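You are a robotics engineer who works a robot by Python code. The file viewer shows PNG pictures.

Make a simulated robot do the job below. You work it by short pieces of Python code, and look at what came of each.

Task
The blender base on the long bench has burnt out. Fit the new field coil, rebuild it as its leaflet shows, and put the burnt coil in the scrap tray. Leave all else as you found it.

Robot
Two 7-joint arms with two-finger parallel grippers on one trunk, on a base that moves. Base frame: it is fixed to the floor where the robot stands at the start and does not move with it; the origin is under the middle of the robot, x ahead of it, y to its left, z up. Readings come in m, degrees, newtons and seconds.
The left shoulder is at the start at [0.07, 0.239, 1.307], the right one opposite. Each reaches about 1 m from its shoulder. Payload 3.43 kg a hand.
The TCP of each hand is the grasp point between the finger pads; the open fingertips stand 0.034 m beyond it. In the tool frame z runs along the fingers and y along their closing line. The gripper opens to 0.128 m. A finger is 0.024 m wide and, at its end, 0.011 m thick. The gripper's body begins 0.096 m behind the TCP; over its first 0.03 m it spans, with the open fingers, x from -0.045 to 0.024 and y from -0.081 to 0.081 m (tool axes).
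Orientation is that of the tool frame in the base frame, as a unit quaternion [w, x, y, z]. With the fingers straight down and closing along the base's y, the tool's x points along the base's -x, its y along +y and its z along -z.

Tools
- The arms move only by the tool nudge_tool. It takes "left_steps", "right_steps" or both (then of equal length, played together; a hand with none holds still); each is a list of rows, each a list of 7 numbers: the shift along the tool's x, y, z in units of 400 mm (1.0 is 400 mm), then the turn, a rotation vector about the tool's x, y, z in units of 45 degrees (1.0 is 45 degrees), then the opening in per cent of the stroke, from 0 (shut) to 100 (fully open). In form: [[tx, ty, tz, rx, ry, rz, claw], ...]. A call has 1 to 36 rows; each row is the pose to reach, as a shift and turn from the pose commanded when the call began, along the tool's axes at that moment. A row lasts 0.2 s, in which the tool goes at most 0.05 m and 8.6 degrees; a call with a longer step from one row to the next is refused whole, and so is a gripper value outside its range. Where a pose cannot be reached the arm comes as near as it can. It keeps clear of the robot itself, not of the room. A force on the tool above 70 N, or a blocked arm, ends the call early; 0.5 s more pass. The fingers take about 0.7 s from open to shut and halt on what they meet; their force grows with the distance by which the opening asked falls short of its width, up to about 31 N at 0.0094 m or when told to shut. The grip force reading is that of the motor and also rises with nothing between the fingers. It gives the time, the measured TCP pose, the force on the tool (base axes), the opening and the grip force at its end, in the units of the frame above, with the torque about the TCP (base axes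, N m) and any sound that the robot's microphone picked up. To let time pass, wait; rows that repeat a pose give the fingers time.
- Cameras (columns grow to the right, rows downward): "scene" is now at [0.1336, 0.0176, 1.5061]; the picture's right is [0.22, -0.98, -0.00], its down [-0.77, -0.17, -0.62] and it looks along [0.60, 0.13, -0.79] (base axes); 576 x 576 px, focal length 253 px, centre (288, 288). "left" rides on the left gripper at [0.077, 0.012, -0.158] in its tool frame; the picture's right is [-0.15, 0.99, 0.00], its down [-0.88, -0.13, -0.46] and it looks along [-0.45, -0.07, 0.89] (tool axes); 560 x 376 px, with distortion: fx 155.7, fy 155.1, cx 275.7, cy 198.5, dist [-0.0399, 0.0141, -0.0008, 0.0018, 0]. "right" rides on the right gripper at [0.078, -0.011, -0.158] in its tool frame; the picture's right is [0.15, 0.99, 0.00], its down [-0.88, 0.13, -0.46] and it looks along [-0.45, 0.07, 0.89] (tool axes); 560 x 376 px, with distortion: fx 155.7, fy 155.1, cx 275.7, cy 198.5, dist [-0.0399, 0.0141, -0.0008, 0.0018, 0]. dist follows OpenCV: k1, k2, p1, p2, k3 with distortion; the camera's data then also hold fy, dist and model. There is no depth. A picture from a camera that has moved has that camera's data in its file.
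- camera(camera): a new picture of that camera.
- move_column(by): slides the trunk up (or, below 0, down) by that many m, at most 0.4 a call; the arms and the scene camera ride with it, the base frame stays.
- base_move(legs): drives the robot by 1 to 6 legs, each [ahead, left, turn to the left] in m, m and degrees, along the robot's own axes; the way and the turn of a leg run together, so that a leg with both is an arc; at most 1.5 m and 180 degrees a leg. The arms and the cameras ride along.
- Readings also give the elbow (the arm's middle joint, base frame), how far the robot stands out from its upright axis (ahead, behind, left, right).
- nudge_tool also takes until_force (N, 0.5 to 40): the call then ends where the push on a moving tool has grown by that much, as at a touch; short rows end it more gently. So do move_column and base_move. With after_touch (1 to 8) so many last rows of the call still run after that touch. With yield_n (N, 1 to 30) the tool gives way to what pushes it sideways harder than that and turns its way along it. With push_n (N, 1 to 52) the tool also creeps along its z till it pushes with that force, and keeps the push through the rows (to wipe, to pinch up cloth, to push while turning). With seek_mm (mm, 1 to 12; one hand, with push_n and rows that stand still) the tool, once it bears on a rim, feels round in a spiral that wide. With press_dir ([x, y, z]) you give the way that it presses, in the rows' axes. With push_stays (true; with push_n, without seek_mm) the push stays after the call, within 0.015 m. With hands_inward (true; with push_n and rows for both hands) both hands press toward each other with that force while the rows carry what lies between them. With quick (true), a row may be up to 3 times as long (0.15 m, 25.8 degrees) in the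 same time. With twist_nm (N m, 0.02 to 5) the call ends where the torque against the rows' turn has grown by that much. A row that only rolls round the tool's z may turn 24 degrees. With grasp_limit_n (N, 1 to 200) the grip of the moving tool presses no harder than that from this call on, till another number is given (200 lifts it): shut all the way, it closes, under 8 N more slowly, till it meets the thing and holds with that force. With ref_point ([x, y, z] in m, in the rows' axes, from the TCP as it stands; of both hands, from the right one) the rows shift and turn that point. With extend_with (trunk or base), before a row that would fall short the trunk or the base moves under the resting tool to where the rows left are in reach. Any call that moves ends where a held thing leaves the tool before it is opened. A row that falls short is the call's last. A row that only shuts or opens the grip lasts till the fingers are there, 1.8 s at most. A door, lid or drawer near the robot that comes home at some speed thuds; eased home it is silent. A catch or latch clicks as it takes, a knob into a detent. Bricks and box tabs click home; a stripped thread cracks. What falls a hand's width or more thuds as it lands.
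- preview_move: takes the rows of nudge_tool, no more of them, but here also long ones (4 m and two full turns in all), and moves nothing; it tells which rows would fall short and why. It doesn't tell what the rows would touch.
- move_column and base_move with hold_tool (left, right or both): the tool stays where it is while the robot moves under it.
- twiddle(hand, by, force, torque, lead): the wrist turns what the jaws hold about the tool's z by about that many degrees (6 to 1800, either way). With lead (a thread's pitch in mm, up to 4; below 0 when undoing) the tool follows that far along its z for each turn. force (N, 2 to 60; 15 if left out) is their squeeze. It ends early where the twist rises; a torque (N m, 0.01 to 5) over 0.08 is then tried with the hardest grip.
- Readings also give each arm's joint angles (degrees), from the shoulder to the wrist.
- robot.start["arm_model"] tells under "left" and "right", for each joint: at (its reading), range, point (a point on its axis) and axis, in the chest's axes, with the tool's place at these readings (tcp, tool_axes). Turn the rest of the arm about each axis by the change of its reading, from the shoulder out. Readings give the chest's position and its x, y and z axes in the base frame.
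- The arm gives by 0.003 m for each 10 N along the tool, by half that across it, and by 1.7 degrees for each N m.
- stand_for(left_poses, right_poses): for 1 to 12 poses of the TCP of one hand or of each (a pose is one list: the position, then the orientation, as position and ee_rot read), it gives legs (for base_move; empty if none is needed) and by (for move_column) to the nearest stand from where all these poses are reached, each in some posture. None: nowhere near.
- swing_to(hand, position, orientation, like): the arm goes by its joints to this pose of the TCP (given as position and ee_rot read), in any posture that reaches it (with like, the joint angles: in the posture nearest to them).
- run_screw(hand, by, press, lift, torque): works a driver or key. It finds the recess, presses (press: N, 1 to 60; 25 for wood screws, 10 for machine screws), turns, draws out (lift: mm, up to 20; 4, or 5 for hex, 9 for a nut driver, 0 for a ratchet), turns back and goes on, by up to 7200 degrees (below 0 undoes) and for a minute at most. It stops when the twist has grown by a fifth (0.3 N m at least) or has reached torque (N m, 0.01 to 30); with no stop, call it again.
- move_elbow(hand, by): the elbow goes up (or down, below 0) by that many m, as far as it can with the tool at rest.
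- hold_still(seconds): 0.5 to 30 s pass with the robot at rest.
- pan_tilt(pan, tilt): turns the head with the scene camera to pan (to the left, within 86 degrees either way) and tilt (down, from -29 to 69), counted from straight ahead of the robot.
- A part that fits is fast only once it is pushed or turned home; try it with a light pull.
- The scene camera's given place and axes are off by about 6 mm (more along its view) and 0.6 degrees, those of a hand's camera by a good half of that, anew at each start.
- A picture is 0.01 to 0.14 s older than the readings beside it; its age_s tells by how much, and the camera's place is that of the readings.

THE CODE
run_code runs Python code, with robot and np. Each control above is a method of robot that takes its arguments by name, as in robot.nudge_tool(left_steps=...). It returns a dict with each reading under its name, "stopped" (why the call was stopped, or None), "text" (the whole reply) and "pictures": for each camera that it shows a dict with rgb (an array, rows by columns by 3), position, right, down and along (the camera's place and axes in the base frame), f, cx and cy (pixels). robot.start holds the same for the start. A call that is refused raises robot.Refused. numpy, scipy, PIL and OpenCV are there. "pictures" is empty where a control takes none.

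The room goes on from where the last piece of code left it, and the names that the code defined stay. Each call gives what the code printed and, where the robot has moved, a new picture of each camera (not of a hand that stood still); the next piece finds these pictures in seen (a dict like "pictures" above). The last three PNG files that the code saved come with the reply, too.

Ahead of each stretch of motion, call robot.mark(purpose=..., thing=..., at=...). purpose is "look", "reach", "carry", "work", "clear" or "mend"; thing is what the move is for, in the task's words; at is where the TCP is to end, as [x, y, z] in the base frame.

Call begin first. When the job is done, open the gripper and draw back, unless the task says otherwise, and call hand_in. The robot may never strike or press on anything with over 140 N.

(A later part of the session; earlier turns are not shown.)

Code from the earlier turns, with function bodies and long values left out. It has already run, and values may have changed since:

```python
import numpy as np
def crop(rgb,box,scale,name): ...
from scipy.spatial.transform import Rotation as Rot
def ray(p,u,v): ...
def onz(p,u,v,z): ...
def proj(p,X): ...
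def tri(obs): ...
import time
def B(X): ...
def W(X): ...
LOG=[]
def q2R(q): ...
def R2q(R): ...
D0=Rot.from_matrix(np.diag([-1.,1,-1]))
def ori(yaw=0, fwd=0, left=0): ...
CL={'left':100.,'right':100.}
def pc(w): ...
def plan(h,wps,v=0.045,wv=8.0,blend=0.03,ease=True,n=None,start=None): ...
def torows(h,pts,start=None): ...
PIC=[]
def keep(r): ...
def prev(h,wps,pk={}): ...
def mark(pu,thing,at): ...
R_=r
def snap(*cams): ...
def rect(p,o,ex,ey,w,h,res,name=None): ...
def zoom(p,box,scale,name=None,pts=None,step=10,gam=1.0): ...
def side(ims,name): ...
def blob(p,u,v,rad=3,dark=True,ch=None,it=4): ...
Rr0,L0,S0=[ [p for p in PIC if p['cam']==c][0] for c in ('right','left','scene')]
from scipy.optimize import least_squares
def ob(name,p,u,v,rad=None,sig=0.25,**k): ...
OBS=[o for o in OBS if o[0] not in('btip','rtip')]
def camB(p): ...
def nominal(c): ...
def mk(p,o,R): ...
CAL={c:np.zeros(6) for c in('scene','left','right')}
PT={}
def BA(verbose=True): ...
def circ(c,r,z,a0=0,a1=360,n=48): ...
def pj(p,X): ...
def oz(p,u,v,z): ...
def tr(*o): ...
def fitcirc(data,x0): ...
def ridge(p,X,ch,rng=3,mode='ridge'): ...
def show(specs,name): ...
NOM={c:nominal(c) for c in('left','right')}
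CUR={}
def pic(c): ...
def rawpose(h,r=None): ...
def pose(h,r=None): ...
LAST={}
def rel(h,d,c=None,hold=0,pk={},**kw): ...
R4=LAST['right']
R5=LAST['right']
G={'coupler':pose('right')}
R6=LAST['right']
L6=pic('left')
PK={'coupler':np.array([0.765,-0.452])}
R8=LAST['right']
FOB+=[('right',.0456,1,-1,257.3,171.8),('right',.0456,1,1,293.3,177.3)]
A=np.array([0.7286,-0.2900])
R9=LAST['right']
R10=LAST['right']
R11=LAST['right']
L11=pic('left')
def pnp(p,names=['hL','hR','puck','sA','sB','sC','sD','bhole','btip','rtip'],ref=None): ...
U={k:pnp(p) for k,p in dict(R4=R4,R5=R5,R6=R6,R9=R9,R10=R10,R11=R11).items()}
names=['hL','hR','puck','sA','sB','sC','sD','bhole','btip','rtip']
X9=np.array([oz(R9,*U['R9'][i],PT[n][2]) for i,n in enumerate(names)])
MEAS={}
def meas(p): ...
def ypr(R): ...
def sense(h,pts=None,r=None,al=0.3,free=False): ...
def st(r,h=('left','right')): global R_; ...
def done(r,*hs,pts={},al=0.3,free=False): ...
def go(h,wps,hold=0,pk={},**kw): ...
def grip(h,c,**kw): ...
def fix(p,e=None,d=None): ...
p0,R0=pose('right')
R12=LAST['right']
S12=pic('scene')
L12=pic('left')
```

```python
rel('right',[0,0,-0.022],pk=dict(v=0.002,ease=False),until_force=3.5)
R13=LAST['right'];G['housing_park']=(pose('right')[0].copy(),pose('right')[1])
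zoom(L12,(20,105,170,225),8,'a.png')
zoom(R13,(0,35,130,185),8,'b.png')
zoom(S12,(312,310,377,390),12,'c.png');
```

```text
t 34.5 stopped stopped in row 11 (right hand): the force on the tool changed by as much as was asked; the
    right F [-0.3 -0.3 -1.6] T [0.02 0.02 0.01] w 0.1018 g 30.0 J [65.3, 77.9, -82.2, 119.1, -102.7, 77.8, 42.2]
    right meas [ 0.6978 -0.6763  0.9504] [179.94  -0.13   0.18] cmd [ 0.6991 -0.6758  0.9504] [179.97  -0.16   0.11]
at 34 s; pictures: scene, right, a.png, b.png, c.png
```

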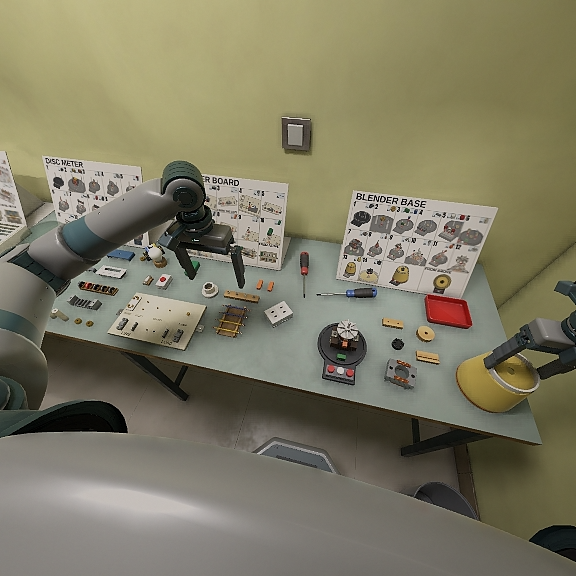

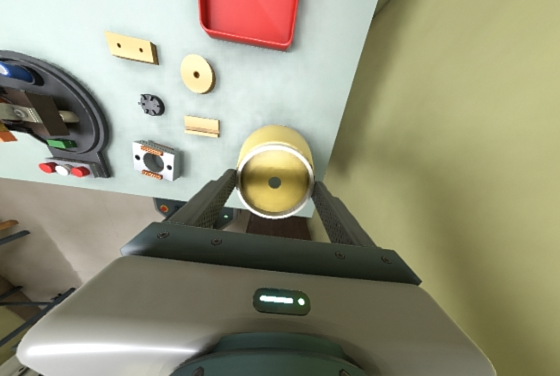

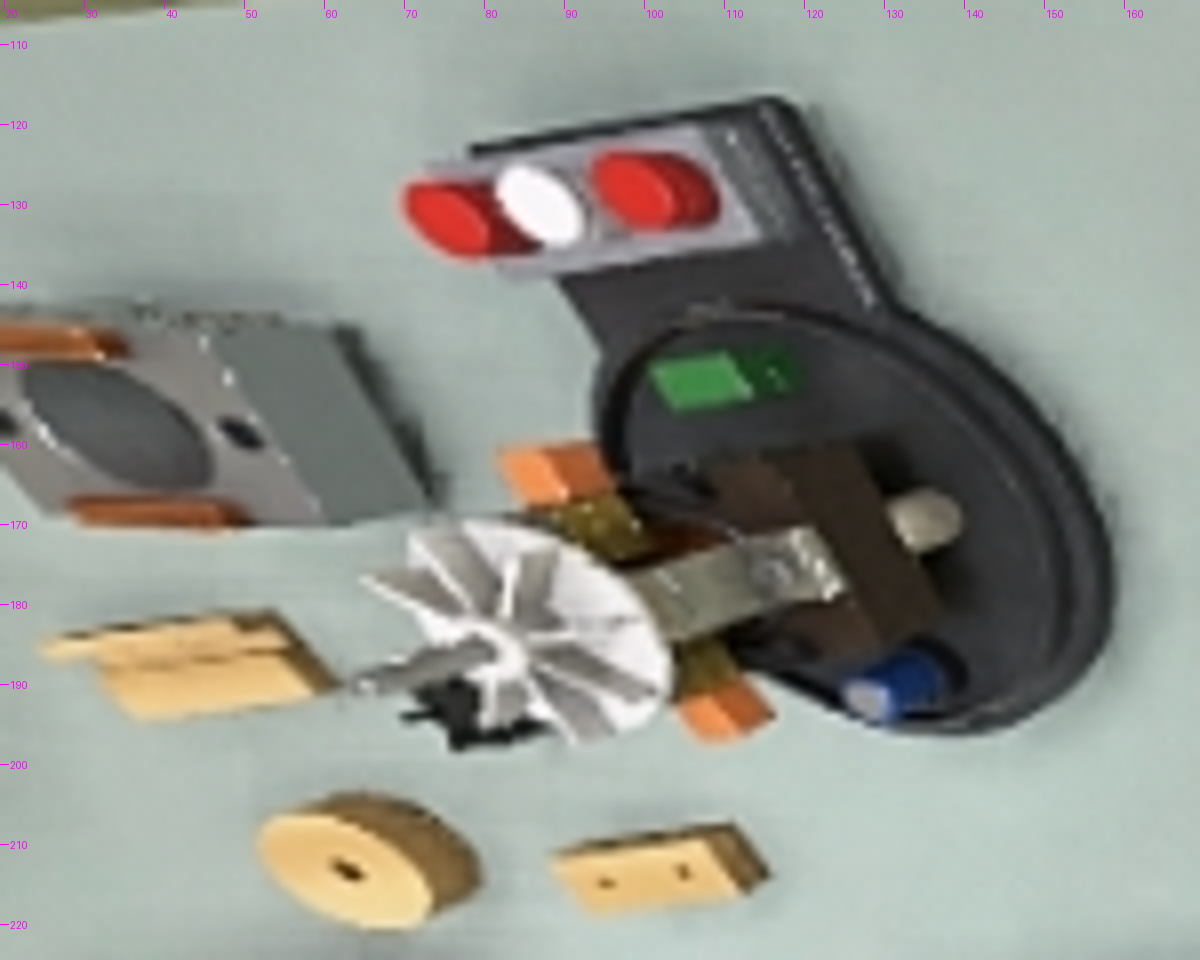

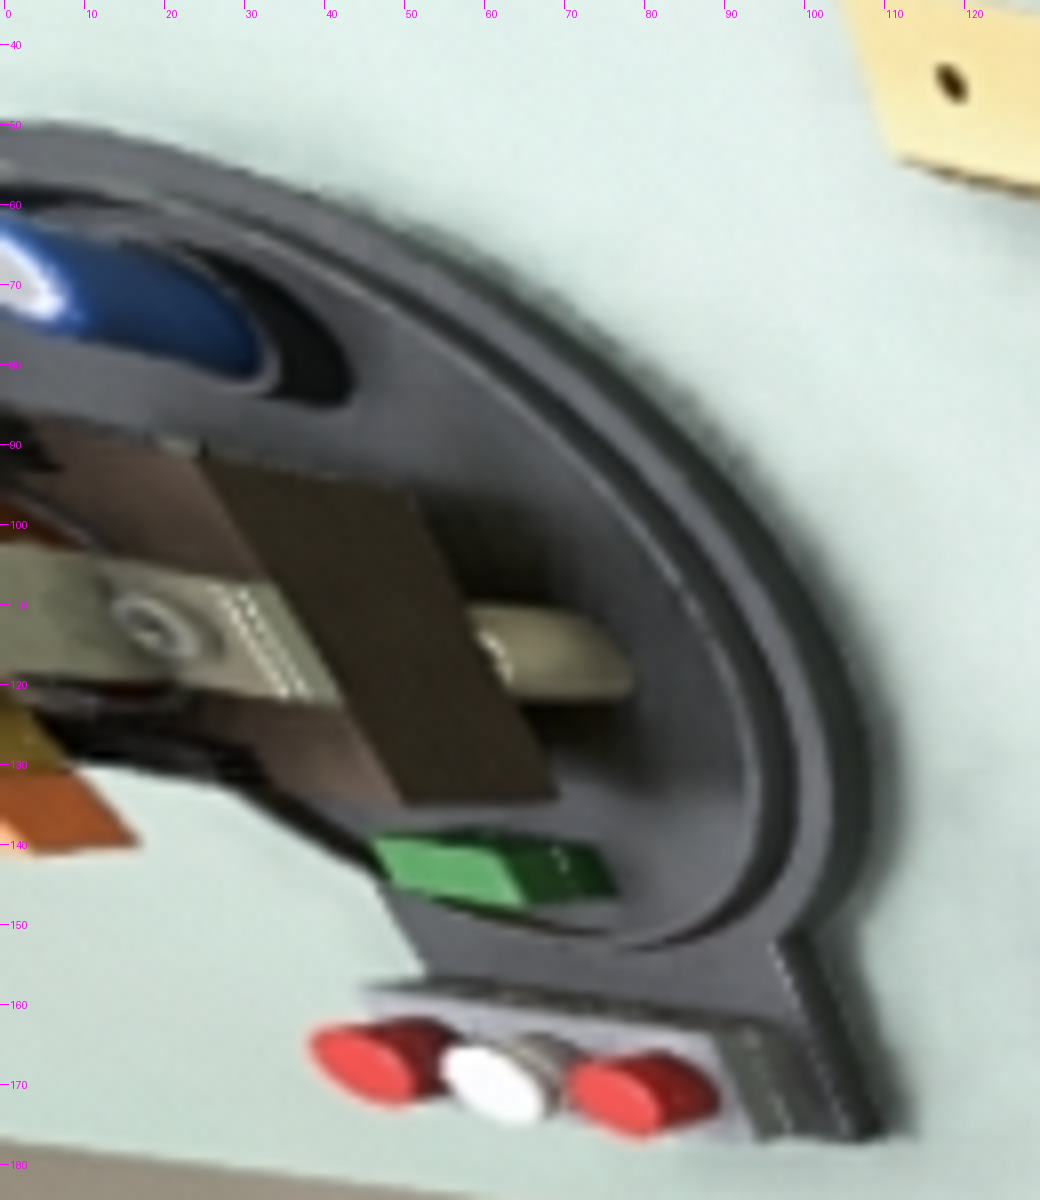

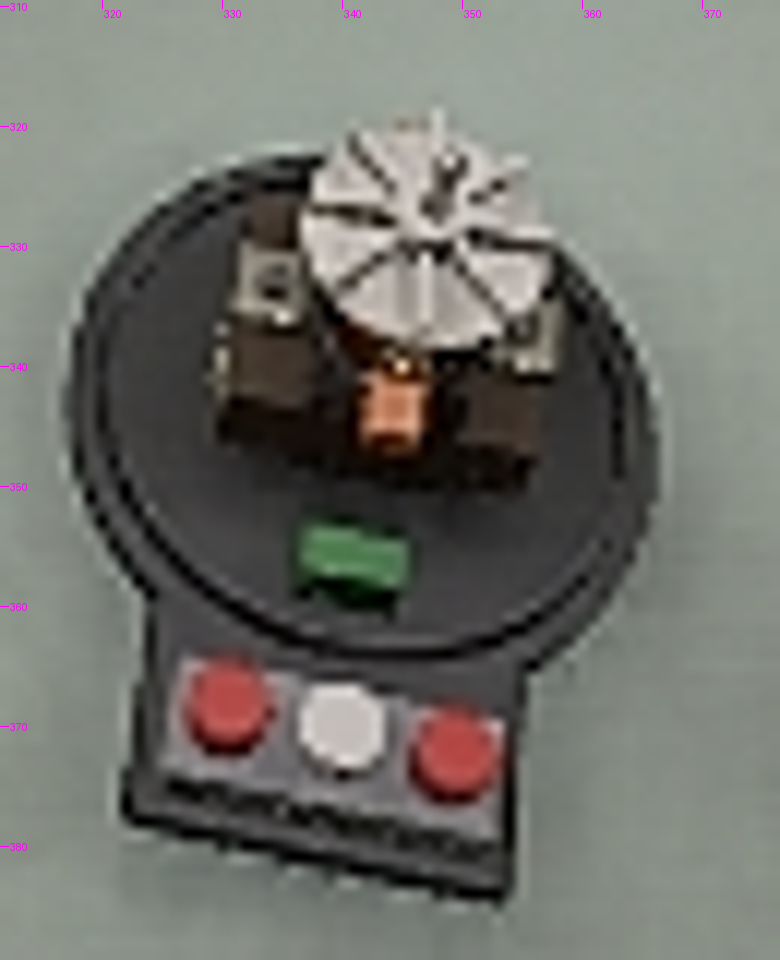

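```python
def auto(p,names,sig=0.35,tol=2.5):
    out=[]
    for n in names:
        u,v=pj(p,PT[n])[0]
        if not(8<u<p['rgb'].shape[1]-8 and 8<v<p['rgb'].shape[0]-8): continue
        q=fix(p);dist=(W(PT[n])-q['position'])@q['along']
        size={'h':.0025,'s':.003,'p':.004,'c':.004,'b':.0035,'r':.0035}[n[0]]
        rad=max(2.5,1.5+1.4*size*q['f']/dist)
        a,b=blob(p,u,v,rad,it=6)
        if np.hypot(a-u,b-v)<tol: OBS.append((n,p,a,b,sig if n[0] in 'hs' else 0.6));out.append((n,round(a-u,1),round(b-v,1)))
        else: out.append((n,'X'))
    print(out)
auto(R12,['hL','hR','puck','cL','cR']);auto(R13,['hL','hR','puck','cL','cR']);auto(L12,['hL','hR','puck','cL','sB','sC','sD'])
auto(R9,['hL','hR','puck','sA','sB','sC','sD','bhole']);auto(R11,['hL','hR','puck','sA','sB','sC','sD','bhole'])
for p,uv in [(L12,(87,130.2)),(R13,(61.4,170)),(S12,(339.9,369.7)),(Rr0,(469.5,187.3))]: ob('wb',p,*uv,sig=0.5)
for p,uv in [(L12,(98.6,128.3)),(R13,(45,167.7)),(S12,(330.5,367.7)),(Rr0,(485,181))]: ob('rbL',p,*uv,sig=0.5)
for p,uv in [(L12,(75.3,131.8)),(R13,(76.3,171.8)),(S12,(349.3,371.8)),(Rr0,(455.8,193.2))]: ob('rbR',p,*uv,sig=0.5)
def BA(verbose=True):
    names=sorted({o[0] for o in OBS if sum(q[0]==o[0] for q in OBS)>1});obs=[o for o in OBS if o[0] in names]
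    pics=[];[pics.append(o[1]) for o in obs if not any(o[1] is q for q in pics)]
    for p in pics: p.pop('best',None)
    X0=[PT[n] if n in PT else B(tri([(fix(o[1]),o[2],o[3]) for o in obs if o[0]==n])[0]) for n in names]
    cams=['scene','left','right']
    base=[]
    for p in pics:
        if p['cam']=='scene': base.append(camB(p))
        else: t,Rt=meas(p);base.append((t,Rt))
    def un(x): return x[:18].reshape(3,6),x[18:20],x[20:20+6*len(pics)].reshape(-1,6),x[20+6*len(pics):].reshape(-1,3)
    idx=[[k for k,o in enumerate(obs) if o[1] is p] for p in pics]
    ni=np.array([names.index(o[0]) for o in obs]);UV=np.array([o[2:4] for o in obs],float);SG=np.array([[o[4]] for o in obs])
    ref={c:[p for p in PIC if p['cam']==c][0] for c in cams}
    def res(x):
        E,f,D,X=un(x);rr=np.zeros((len(obs),2))
        for i,p in enumerate(pics):
            o,R=base[i];o=o+D[i][:3];R=Rot.from_rotvec(D[i][3:])*R;c=p['cam'];e=E[cams.index(c)]
            if c!='scene': o=o+R.apply(NOM[c][0]);R=R*NOM[c][1]
            ks=idx[i];rr[ks]=(proj(mk(p,o+R.apply(e[:3]),R*Rot.from_rotvec(e[3:])),W(X[ni[ks]]))-UV[ks])/SG[ks]
        out=[rr.ravel()]
        for c in cams[1:]:
            F=np.array([q[1:] for q in FOB if q[0]==c])
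            if len(F):
                t,R=NOM[c];e=E[cams.index(c)];q=mk(ref[c],t+R.apply(e[:3]),R*Rot.from_rotvec(e[3:]))
                out.append(((proj(q,W(np.stack([F[:,1]*.012,F[:,2]*(F[:,0]/2+f[0]),np.full(len(F),.034+f[1])],1)))-F[:,3:])/0.5).ravel())
        out+= [(E/np.array([[.004,.004,.006,.007,.007,.007],[.002,.002,.003,.004,.004,.004],[.002,.002,.003,.004,.004,.004]])).ravel(),f/[.0005,.001],(D/[.0006,.0006,.0006,.0012,.0012,.0012]).ravel()]
        for n,zz in ZPRI.items():
            if n in names: out.append([(X[names.index(n)][2]-zz)/0.0005])
        return np.concatenate(out)
    x0=np.r_[np.concatenate([CAL[c] for c in cams]),0,0,np.zeros(6*len(pics)),np.ravel(X0)]
    s=least_squares(res,x0,x_scale=0.001,loss='soft_l1',f_scale=2,max_nfev=15);E,f,D,X=un(s.x)
    sd=np.sqrt(np.diag(np.linalg.inv(s.jac.T@s.jac)));sE,_,_,sX=un(sd)
    for i,c in enumerate(cams):
        CAL[c]=E[i];print(c,(E[i][:3]*1e3).round(2),np.degrees(E[i][3:]).round(2),'+-',(sE[i][:3]*1e3).round(1),np.degrees(sE[i][3:]).round(2))
    for i,p in enumerate(pics):
        if p['cam']!='scene': p['best']=(base[i][0]+D[i][:3],Rot.from_rotvec(D[i][3:])*base[i][1])
    rr=s.fun[:2*len(obs)].reshape(-1,2);print('rms',np.sqrt((rr**2).mean()).round(2),'f',f,'pose rms',(np.sqrt((D**2).mean(0))*1e3).round(2))
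    for n,x,e in zip(names,X,sX):
        PT[n]=x
        if verbose is True or (verbose and n in verbose): print(n,x,(e*1e3).round(1))
    for o,r_ in zip(obs,rr):
        if np.abs(r_).max()>2.5: print('out',o[0],o[1]['cam'],o[1]['clock'],(r_*o[4]).round(1))
ZPRI={}
t0=time.time();BA();print(time.time()-t0)
zoom(R12,(0,50,130,190),8,'b.png');
```

```text
[('hL', np.float64(-0.5), np.float64(-0.8)), ('hR', np.float64(-0.7), np.float64(-0.9)), ('puck', np.float64(-0.9), np.float64(-1.0)), ('cL', np.float64(0.9), np.float64(-0.1)), ('cR', np.float64(0.2), np.float64(0.2))]
[('hL', np.float64(-1.0), np.float64(-0.5)), ('hR', np.float64(-1.2), np.float64(-0.6)), ('puck', np.float64(-1.3), np.float64(-0.6)), ('cL', np.float64(0.7), np.float64(0.4)), ('cR', np.float64(-0.3), np.float64(0.7))]
[('hL', np.float64(0.3), np.float64(0.1)), ('hR', np.float64(0.3), np.float64(0.3)), ('puck', np.float64(0.6), np.float64(0.2)), ('cL', np.float64(1.1), np.float64(0.5)), ('sB', np.float64(0.2), np.float64(0.3)), ('sC', np.float64(0.2), np.float64(0.3)), ('sD', np.float64(0.2), np.float64(0.3))]
[('hL', np.float64(0.5), np.float64(-0.2)), ('hR', np.float64(0.4), np.float64(-0.2)), ('puck', np.float64(0.4), np.float64(-0.3)), ('sA', np.float64(0.2), np.float64(-0.4)), ('sB', np.float64(0.4), np.float64(-0.3)), ('sC', np.float64(0.3), np.float64(-0.3)), ('sD', np.float64(0.3), np.float64(-0.3)), ('bhole', np.float64(1.1), np.float64(-1.2))]
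[('hL', np.float64(0.2), np.float64(-0.6)), ('hR', np.float64(0.4), np.float64(-0.5)), ('puck', np.float64(0.5), np.float64(-0.7)), ('sA', np.float64(-0.4), np.float64(-0.4)), ('sB', np.float64(-0.4), np.float64(-0.3)), ('sC', np.float64(-0.4), np.float64(-0.2)), ('sD', np.float64(-0.2), np.float64(-0.2)), ('bhole', np.float64(0.8), np.float64(-1.9))]
scene [1.1  5.65 1.84] [-0.42  0.07  0.03] +- [2.9 3.7 2. ] [0.28 0.22 0.15]
left [ 1.47 -0.01  3.66] [-0.02  0.38 -0.02] +- [1.4 1.3 2.2] [0.17 0.18 0.12]
right [ 1.95  2.03 -0.26] [-0.32 -0.14 -0.1 ] +- [0.3 0.7 1. ] [0.14 0.06 0.07]
rms 0.25 f [ 0.0006 -0.0008] pose rms [0.4  0.25 0.43 0.34 0.36 0.32]
bhole [ 0.9362 -0.374   0.8302] [0.7 0.5 1.9]
btip [ 0.8981 -0.1956  0.8057] [0.7 1.4 2.3]
cL [ 0.6785 -0.4241  0.8305] [0.6 0.5 1.3]
cR [ 0.6676 -0.4807  0.8295] [0.6 0.6 1.4]
hL [ 0.8367 -0.4257  0.8125] [0.3 0.4 1.2]
hR [ 0.8366 -0.4556  0.8125] [0.3 0.4 1.2]
puck [ 0.8184 -0.5356  0.8152] [0.4 0.5 1.3]
rbL [ 0.6367 -0.2645  0.8425] [0.8 0.8 1.3]
rbR [ 0.6371 -0.3148  0.8425] [0.8 0.8 1.3]
rhole [ 1.0602 -0.1235  0.8342] [5.  9.5 7.7]
rtip [ 0.8828 -0.1496  0.8061] [0.7 1.6 2.3]
sA [ 0.8061 -0.0879  0.8282] [0.6 0.9 1.5]
sB [ 0.7926 -0.1012  0.8282] [0.5 0.7 1.3]
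sC [ 0.7835 -0.0651  0.8282] [0.6 0.8 1.4]
sD [ 0.7702 -0.0786  0.8282] [0.6 0.8 1.4]
wb [ 0.6369 -0.29    0.8423] [0.8 0.8 1.3]
6.335971832275391
at 34 s; pictures: b.png
```

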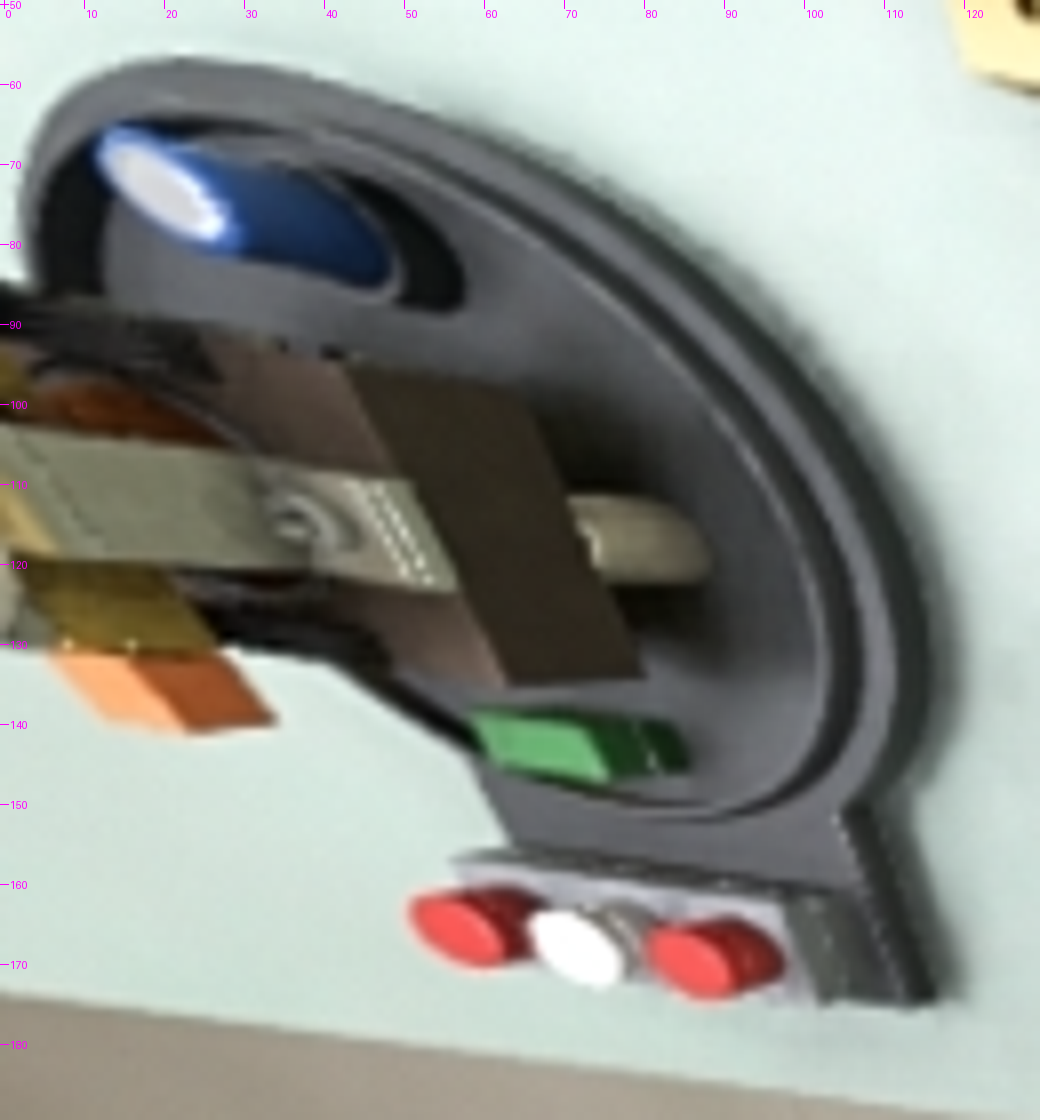

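```python
def op(p,u,v,ax,val):
    o,d=ray(fix(p),u,v);o=B(o);d=B(d);return o+d*(val-o[ax])/d[ax]
def box(c,h,n=6):
    c=np.array(c);h=np.array(h);out=[]
    for ax in range(3):
        o=[a for a in range(3) if a!=ax]
        for s1 in(-1,1):
            for s2 in(-1,1):
                for k in np.linspace(-1,1,n):
                    d=np.zeros(3);d[ax]=k;d[o[0]]=s1;d[o[1]]=s2;out.append(c+d*h)
    return np.array(out)
x,e=fitcirc([(L12,np.array([(78,169.6),(88,171),(96,176),(101.5,183),(103.3,190),(100,195.5),(70.5,173.5)])),(S12,np.array([(336.5,328),(338.5,334),(343,337.5),(348,338.7),(354,337),(357.6,332),(340,321.5)]))],[*A,.028,.9]);print('fan disc',x,e)
print('shaft top',op(L12,64.5,190,1,A[1]),'hub top',op(L12,81,185.7,1,A[1]))
print('blade tips',op(L12,64.3,176.8,1,-0.305),op(L12,98,182,1,-0.2635))
print('front cap top',tr((L12,86,164),(R12,14.5,135.3),(S12,344.2,343.6)))
print('cap corner near-left top',tr((L12,86.5,160.3),(S12,341.8,346)))
print('rear cap top',op(L12,107.5,194,1,A[1]))
print('screw L',tr((L12,116,175.8),(S12,334.3,332.6)),'screw R',tr((R12,37,114.8),(R13,18.5,112.7),(S12,355.5,337)))
print('coil corner far right top',op(R13,24.2,91.5,1,A[1]-0.038),op(R13,51,96,1,A[1]-0.038),op(R13,49.8,134.8,1,A[1]-0.038),op(R13,69,134.3,1,A[1]-0.038))
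print('coil left',op(L12,117.5,161.5,1,A[1]+0.038),op(L12,126,160.5,1,A[1]+0.038),op(L12,129.2,185,1,A[1]+0.038),op(L12,137.5,181.5,1,A[1]+0.038))
print('cap R',[op(R12,u,v,1,A[1]-0.006) for u,v in[(14,131.2),(26,130.8),(22.3,141),(34,139.8)]])
print('cap L',[op(L12,u,v,1,A[1]+0.006) for u,v in[(87,160.2),(93,159.5),(90.7,167.3),(96.3,166)]],[op(L12,u,v,1,A[1]+0.006) for u,v in[(107.5,190.2),(113,188.5),(111,196.5),(116.3,193.7)]])
```

```text
fan disc [ 0.729  -0.2905  0.0279  0.9003] 0.21968760800076026
shaft top [ 0.728  -0.29    0.9348] hub top [ 0.7293 -0.29    0.9117]
blade tips [ 0.7095 -0.305   0.9125] [ 0.7285 -0.2635  0.9042]
front cap top (array([ 0.6957, -0.2898,  0.8812]), [0.0007, 0.0005, 0.0007])
cap corner near-left top (array([ 0.6883, -0.2842,  0.8809]), [0.0013, 0.0013])
rear cap top [ 0.7608 -0.29    0.8821]
screw L (array([ 0.7283, -0.261 ,  0.8695]), [0.0001, 0.0001]) screw R (array([ 0.7285, -0.3194,  0.8695]), [0.0003, 0.0005, 0.0009])
coil corner far right top [ 0.7555 -0.328   0.8598] [ 0.7552 -0.328   0.8366] [ 0.7033 -0.328   0.8605] [ 0.703  -0.328   0.8384]
coil left [ 0.702  -0.252   0.8577] [ 0.7044 -0.252   0.8386] [ 0.7532 -0.252   0.8629] [ 0.7538 -0.252   0.8399]
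cap R [array([ 0.7027, -0.296 ,  0.8829]), array([ 0.7034, -0.296 ,  0.8728]), array([ 0.6897, -0.296 ,  0.882 ]), array([ 0.6908, -0.296 ,  0.8709])]
cap L [array([ 0.6893, -0.284 ,  0.881 ]), array([ 0.6902, -0.284 ,  0.8709]), array([ 0.7027, -0.284 ,  0.8832]), array([ 0.7029, -0.284 ,  0.8729])] [array([ 0.7526, -0.284 ,  0.8823]), array([ 0.7537, -0.284 ,  0.8707]), array([ 0.7668, -0.284 ,  0.8839]), array([ 0.7662, -0.284 ,  0.8711])]
at 34 s; pictures: none, as the robot has not moved
```

```python
A=np.array([0.7286,-0.2901])
mark('clear','blender base housing',[*PK['housing'],0.99])
grip('right',pc(0.120))
p0,_=pose('right')
mark('reach','blender base fan',[*A,0.931])
go('right',[(p0+[0,0,0.04],None,pc(.12)),([*A,0.99],ori(-180),pc(.074)),([*A,0.931],ori(-180),pc(.074))],pk=dict(v=0.04,blend=0.02))
R14=LAST['right'];L14=pic('left')
auto(R14,['hL','hR','puck','sA','sB','sC','sD','bhole'])
show([(R14,(225,130,325,225),9,[circ(A,.028,.900),circ(A,.003,.935,n=8)]),(L14,(50,150,140,205),7,None)],'a.png')
```

```text
t 35.0 stopped 
    right F [ 0.4 -0.   0.8] T [-0.01 -0.01  0.01] w 0.1201 g 0.0 J [65.3, 78.0, -82.2, 118.9, -102.6, 77.8, 42.0]
    right meas [ 0.6976 -0.6771  0.9508] [179.95  -0.11   0.29] cmd [ 0.6989 -0.6759  0.9505] [179.97  -0.15   0.13]
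t 39.3 stopped 
    right F [0.6 0.6 0. ] T [-0.01  0.01  0.  ] w 0.0733 g 0.0 J [67.3, 27.0, -85.8, 116.8, -111.4, 93.5, 88.6]
    right meas [ 0.7281 -0.2897  0.9281] [179.68  -0.29  -0.2 ] cmd [ 0.7284 -0.29    0.9301] [179.9   -0.09  -0.06]
[('hL', np.float64(0.5), np.float64(0.4)), ('hR', np.float64(0.5), np.float64(0.4)), ('puck', np.float64(0.1), np.float64(0.4)), ('sA', np.float64(0.9), np.float64(-0.2)), ('sB', np.float64(0.7), np.float64(-0.3)), ('sC', np.float64(0.7), np.float64(-0.2)), ('sD', np.float64(0.6), np.float64(-0.3))]
at 39 s; pictures: scene, right, a.png
```

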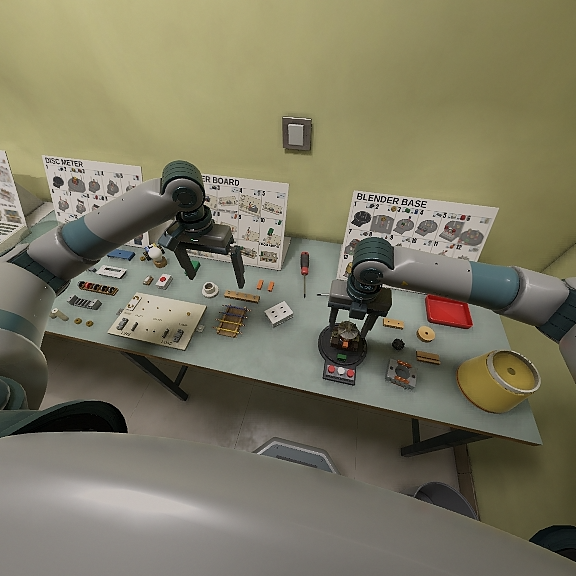

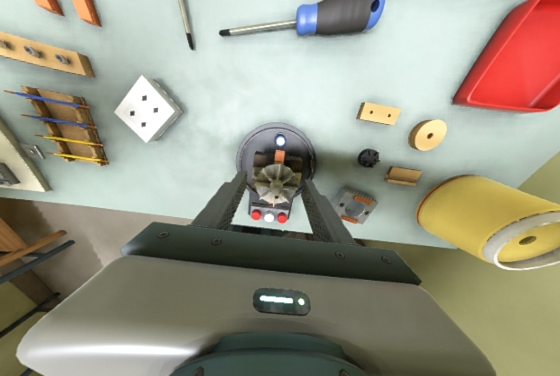

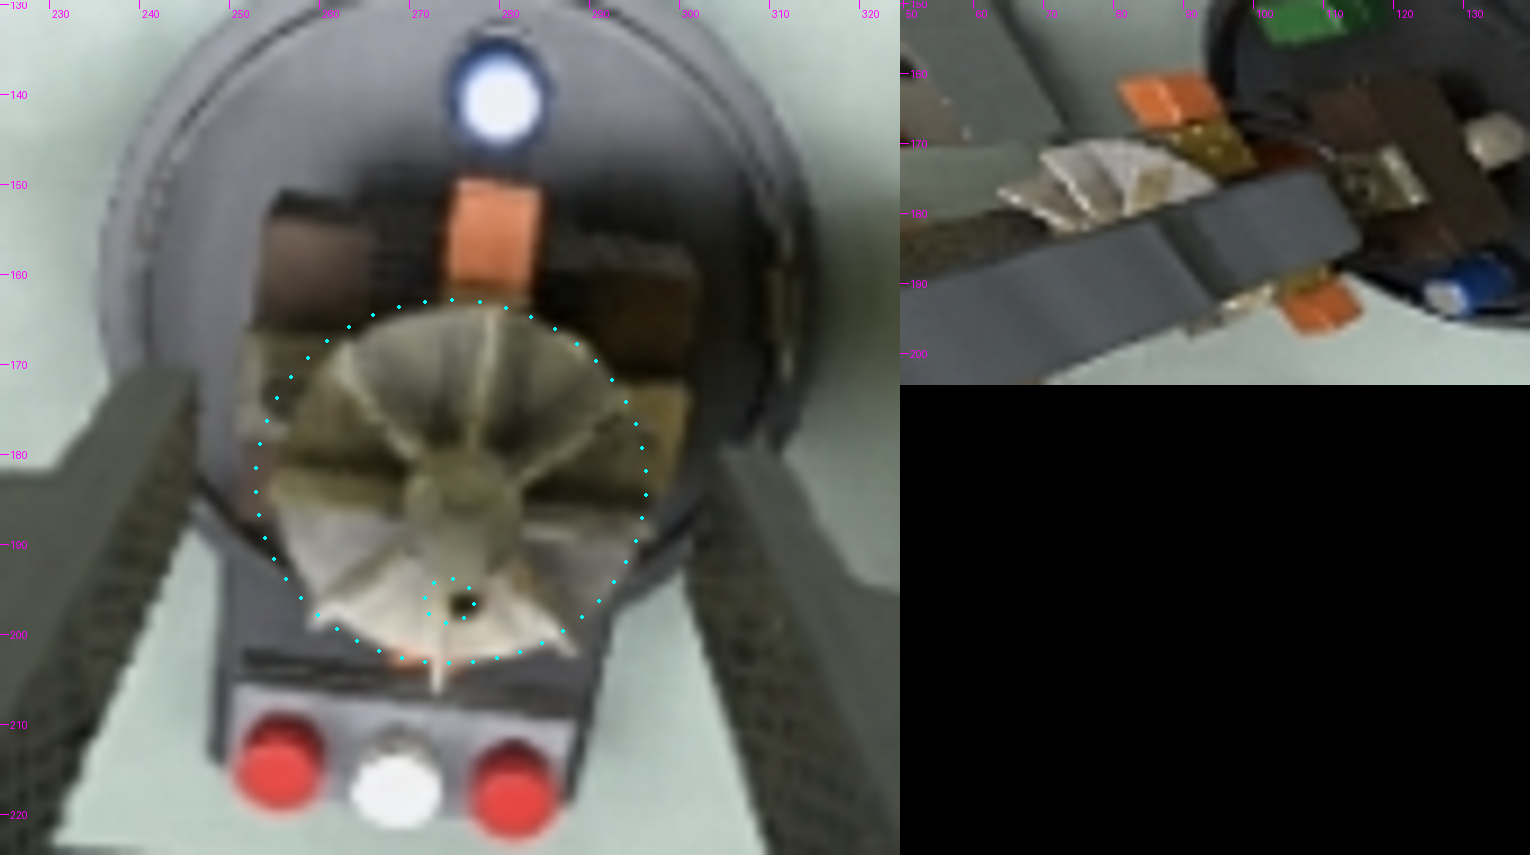

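```python
for n,uv in dict(wb=(268.6,217.6),rbL=(255.6,215.6),rbR=(281.5,218.8)).items(): ob(n,R14,*uv,sig=0.5)
ob('cap',R14,279.9,140.8,sig=.4);ob('cap',R12,20.3,73,sig=.5);ob('cap',L12,127.7,191.3,sig=.5)
def loc(p,names=None,extra=[]):
    if names: auto(p,names)
    obs=[o for o in OBS if o[1] is p and o[0] in PT];p.pop('best',None)
    X=W(np.array([PT[o[0]] for o in obs]));UV=np.array([o[2:4] for o in obs]);SG=np.array([[o[4]] for o in obs])*0.7
    t,R=meas(p)
    def f(d):
        p['best']=(t+d[:3],Rot.from_rotvec(d[3:])*R)
        return np.r_[((proj(fix(p),X)-UV)/SG).ravel(),d[:3]/.0007,d[3:]/.0012]
    s=least_squares(f,np.zeros(6),x_scale=.001,loss='soft_l1',f_scale=2);f(s.x)
    print('   loc',p['best'][0],ypr(p['best'][1]),'n',len(obs),'rms px',np.sqrt(((s.fun[:2*len(obs)].reshape(-1,2)*SG)**2).mean()).round(2));return p['best']
BA(['cap','wb'])
t,R=R14['best'];print(t,ypr(R))
```

```text
scene [1.44 5.71 2.07] [-0.42  0.07  0.05] +- [2.9 3.7 2. ] [0.28 0.22 0.14]
left [1.25 0.32 3.97] [ 0.01  0.37 -0.01] +- [1.4 1.3 2.1] [0.17 0.17 0.11]
right [ 1.89  2.14 -0.11] [-0.29 -0.13 -0.1 ] +- [0.3 0.7 1. ] [0.14 0.06 0.07]
rms 0.28 f [ 0.0006 -0.0009] pose rms [0.39 0.31 0.42 0.37 0.34 0.48]
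cap [ 0.7757 -0.2906  0.8397] [0.6 0.6 1.3]
wb [ 0.637  -0.2904  0.8423] [0.7 0.6 1.2]
[ 0.7281 -0.289   0.9283] [179.75  -0.3   -0.18]
at 39 s; pictures: none, as the robot has not moved
```

```python
p0,R0=pose('right')
go('right',[(p0+[0.0005,-0.0005,0.001],ori(-180),pc(0.062))],pk=dict(n=2,ease=False))
grip('right',0)
R15=LAST['right'];G['fan']=loc(R15,['hL','hR','puck','sA','sB','sC','sD'])
mark('work','blender base fan',[*A,0.938])
rel('right',[0,0,0.007],hold=2,pk=dict(v=0.002,ease=False),until_force=20)
R16=LAST['right'];L16=pic('left')
show([(R15,(235,140,315,215),7,None),(R16,(235,140,315,215),7,None),(L16,(50,150,140,205),6,None)],'a.png')
```

```text
t 39.8 stopped 
    right F [-0.2 -0.4  0.6] T [0.04 0.   0.02] w 0.0614 g 0.1 J [67.2, 27.4, -85.5, 117.0, -111.2, 93.2, 88.4]
    right meas [ 0.7275 -0.291   0.9299] [179.83  -0.11   0.23] cmd [ 0.7285 -0.2906  0.9308] [179.95  -0.03   0.07]
t 40.7 stopped 
    right F [-0.3  0.9 -1.1] T [0.11 0.   0.  ] w 0.0531 g 31.4 J [67.2, 27.5, -85.4, 116.9, -110.9, 93.1, 88.1]
    right meas [ 0.7294 -0.2918  0.93  ] [179.86   0.09   0.36] cmd [ 0.7286 -0.2907  0.9307] [179.94  -0.02   0.1 ]
[('hL', np.float64(0.6), np.float64(-0.4)), ('hR', np.float64(0.6), np.float64(-0.3)), ('puck', np.float64(0.5), np.float64(-0.5)), ('sA', np.float64(0.4), np.float64(-0.4)), ('sB', np.float64(0.4), np.float64(-0.5)), ('sC', np.float64(0.3), np.float64(-0.4)), ('sD', np.float64(0.3), np.float64(-0.4))]
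   loc [ 0.7288 -0.2912  0.9301] [179.86   0.1    0.38] n 7 rms px 0.06
t 42.1 stopped 
    right F [ 0.5 -0.2 -0.7] T [-0.    0.04 -0.05] w 0.0531 g 30.9 J [67.8, 27.3, -85.0, 117.3, -110.2, 93.9, 88.6]
    heard: pop
    right meas [ 0.7288 -0.2907  0.938 ] [179.81  -0.     0.26] cmd [ 0.7287 -0.2907  0.9378] [179.9   -0.02   0.15]
at 42 s; pictures: scene, right, a.png
```

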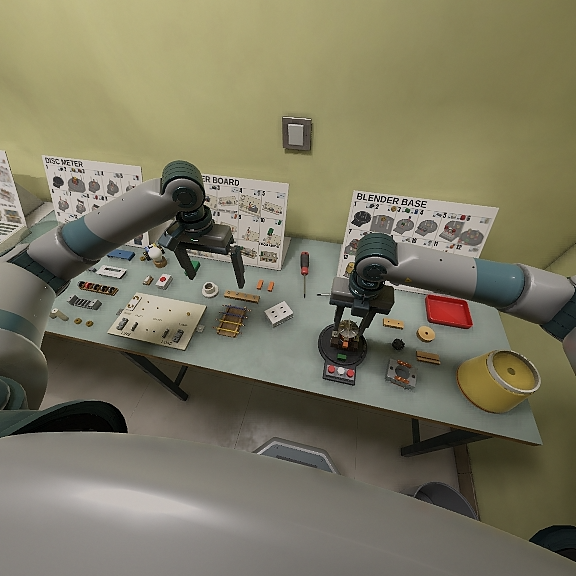

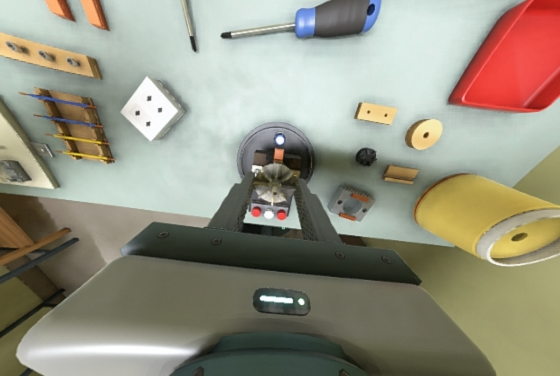

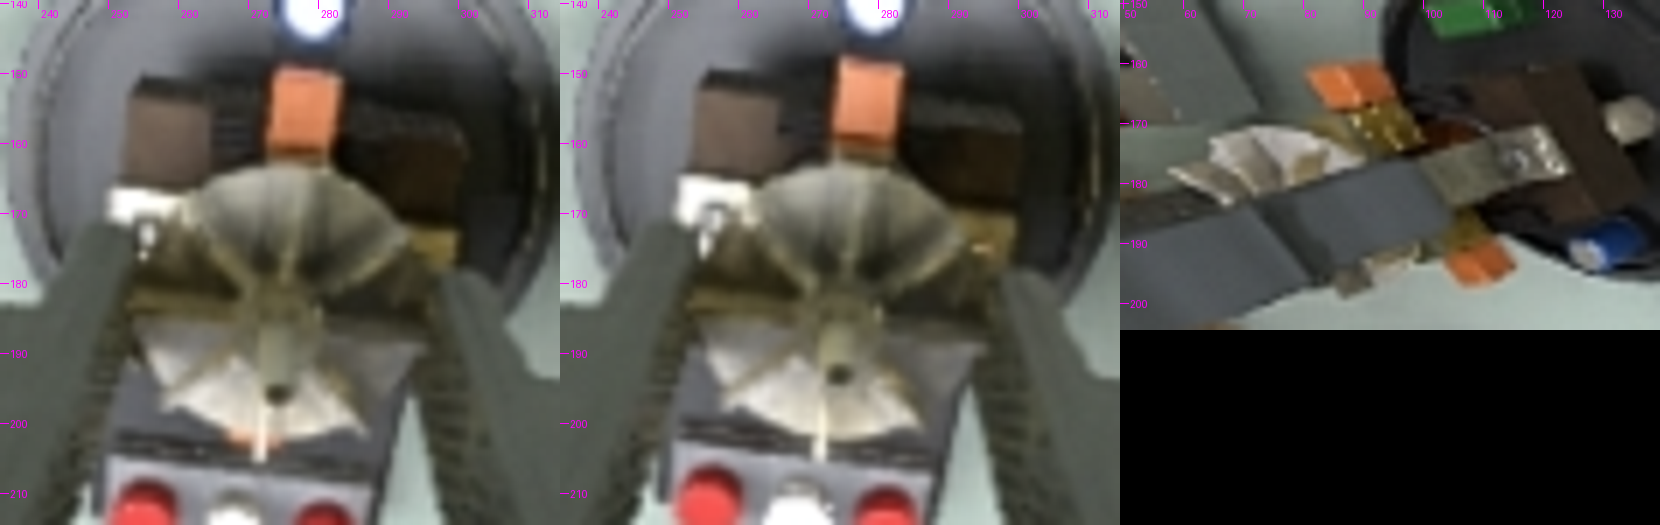

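```python
PK['fan']=np.array([0.675,-0.160])
p0,R0=pose('right')
wps=[([*p0[:2],0.992],None),([*PK['fan'],0.97],None),([*PK['fan'],0.845],ori(-180))]
prev('right',wps,pk=dict(v=0.03,blend=0.012))
mark('carry','blender base fan',[*PK['fan'],0.835])
go('right',wps,pk=dict(v=0.03,blend=0.012))
R17=LAST['right'];L17=pic('left')
rel('right',[0,0,-0.016],pk=dict(v=0.0015,ease=False),until_force=3)
R18=LAST['right']
zoom(R18,(235,110,480,260),5.5,'a.png');
```

```text
13 rows; every row is in reach
t 45.2 stopped 
    right F [-0.8 -0.3 -0.2] T [0.02 0.05 0.02] w 0.0531 g 30.7 J [61.4, 9.5, -94.4, 106.5, -120.1, 89.5, 97.9]
    right meas [ 0.6753 -0.1595  0.8464] [-179.59   -0.19    0.11] cmd [ 0.6751 -0.1599  0.8454] [-179.88   -0.06    0.03]
t 48.0 stopped stopped in row 11 (right hand): the force on the tool changed by as much as was asked; the
    right F [1.2 0.8 0.2] T [ 0.01  0.02 -0.01] w 0.0531 g 31.5 J [60.5, 9.5, -95.0, 105.4, -121.1, 88.6, 97.3]
    right meas [ 0.6741 -0.1606  0.8337] [-179.61   -0.1     0.12] cmd [ 0.6748 -0.1601  0.8337] [-179.8    -0.07    0.06]
at 48 s; pictures: scene, right, a.png
```

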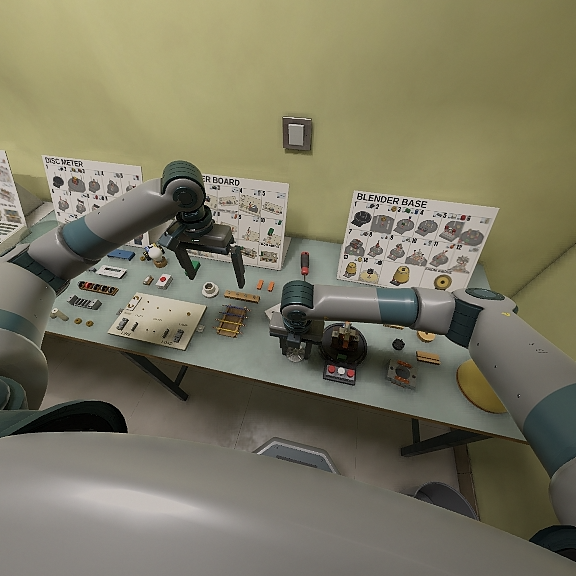

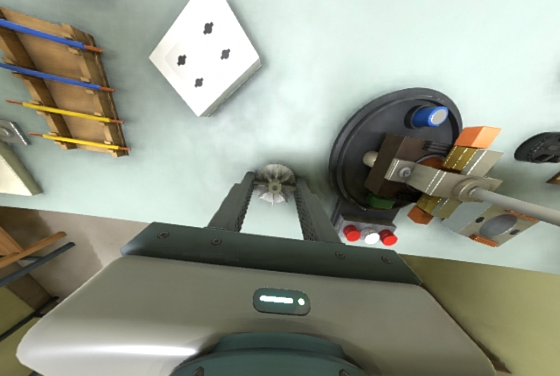

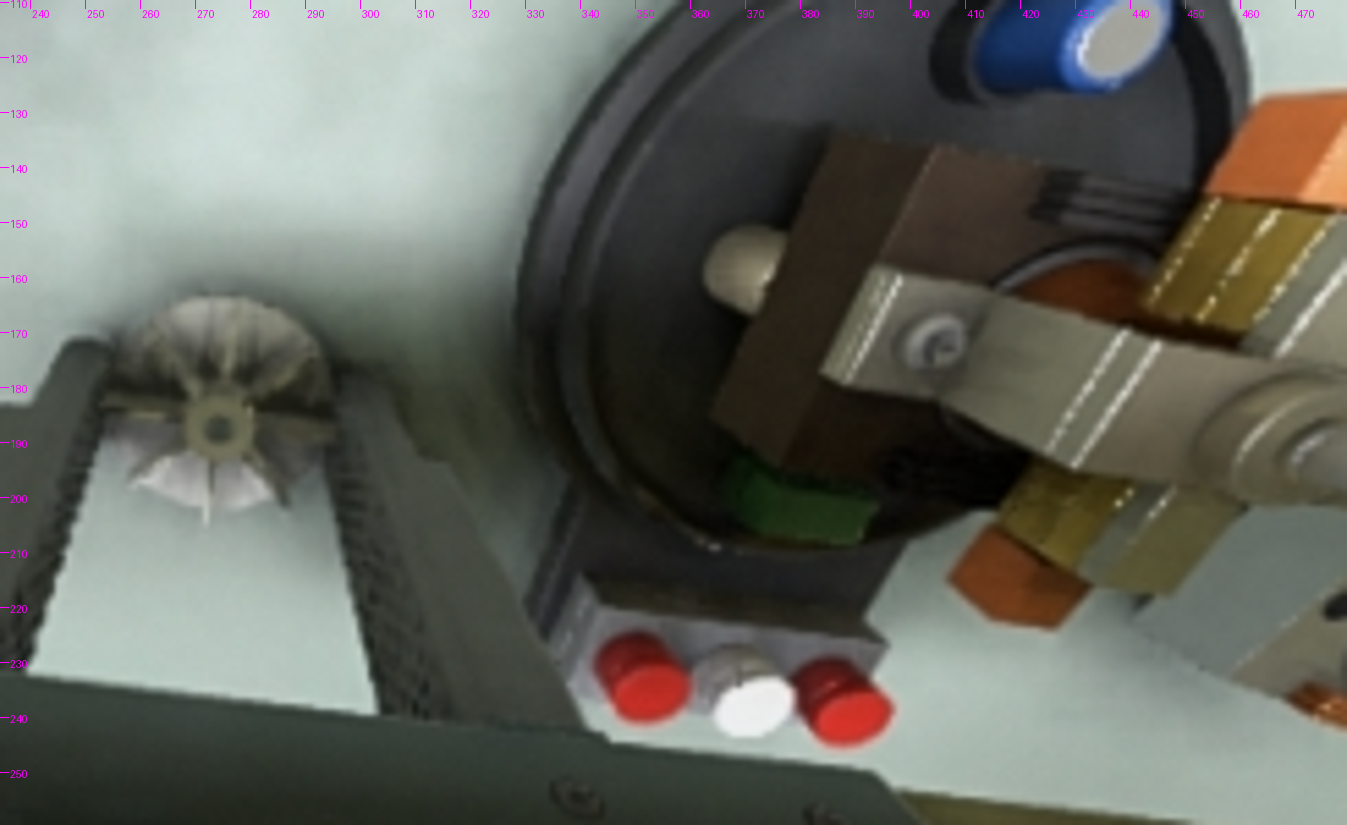

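```python
auto(R18,['sA','sB','sC','sD']);auto(R17,['sA','sB','sC','sD'])
for n,uv in dict(wb=(371.5,237.5),rbL=(352.5,234.7),rbR=(389.3,239.5)).items(): ob(n,R18,*uv,sig=0.6)
ob('cap',R18,438.3,116,sig=.5)
BA(['cap','wb','hL','hR','puck'])
G['fan_park']=R18['best'];print(R18['best'][0])
zoom(R18,(380,110,560,245),7.5,'a.png',gam=0.8)
zoom(L17,(50,150,140,205),12,'b.png',gam=0.8);
```

```text
[('sA', 'X'), ('sB', np.float64(0.7), np.float64(2.3)), ('sC', 'X'), ('sD', np.float64(0.7), np.float64(2.2))]
[('sA', np.float64(0.0), np.float64(0.6)), ('sB', np.float64(-0.1), np.float64(0.5)), ('sC', np.float64(-0.2), np.float64(0.6)), ('sD', np.float64(-0.2), np.float64(0.7))]
scene [1.38 5.42 1.84] [-0.45  0.07 -0.  ] +- [2.9 3.7 1.9] [0.28 0.22 0.14]
left [1.58 0.02 3.99] [ 0.02  0.34 -0.06] +- [1.2 1.2 2. ] [0.16 0.17 0.11]
right [ 1.88  1.86 -0.35] [-0.37 -0.13 -0.12] +- [0.3 0.6 1. ] [0.13 0.05 0.06]
rms 0.29 f [ 0.0006 -0.0008] pose rms [0.44 0.31 0.39 0.37 0.32 0.48]
cap [ 0.7757 -0.2909  0.8401] [0.4 0.5 1.2]
hL [ 0.8365 -0.4258  0.8126] [0.3 0.3 1.1]
hR [ 0.8365 -0.4557  0.8126] [0.3 0.3 1.2]
puck [ 0.8183 -0.5356  0.8152] [0.4 0.5 1.3]
wb [ 0.6371 -0.2906  0.8425] [0.6 0.5 1.2]
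[ 0.6749 -0.1602  0.8341]
at 48 s; pictures: a.png, b.png
```

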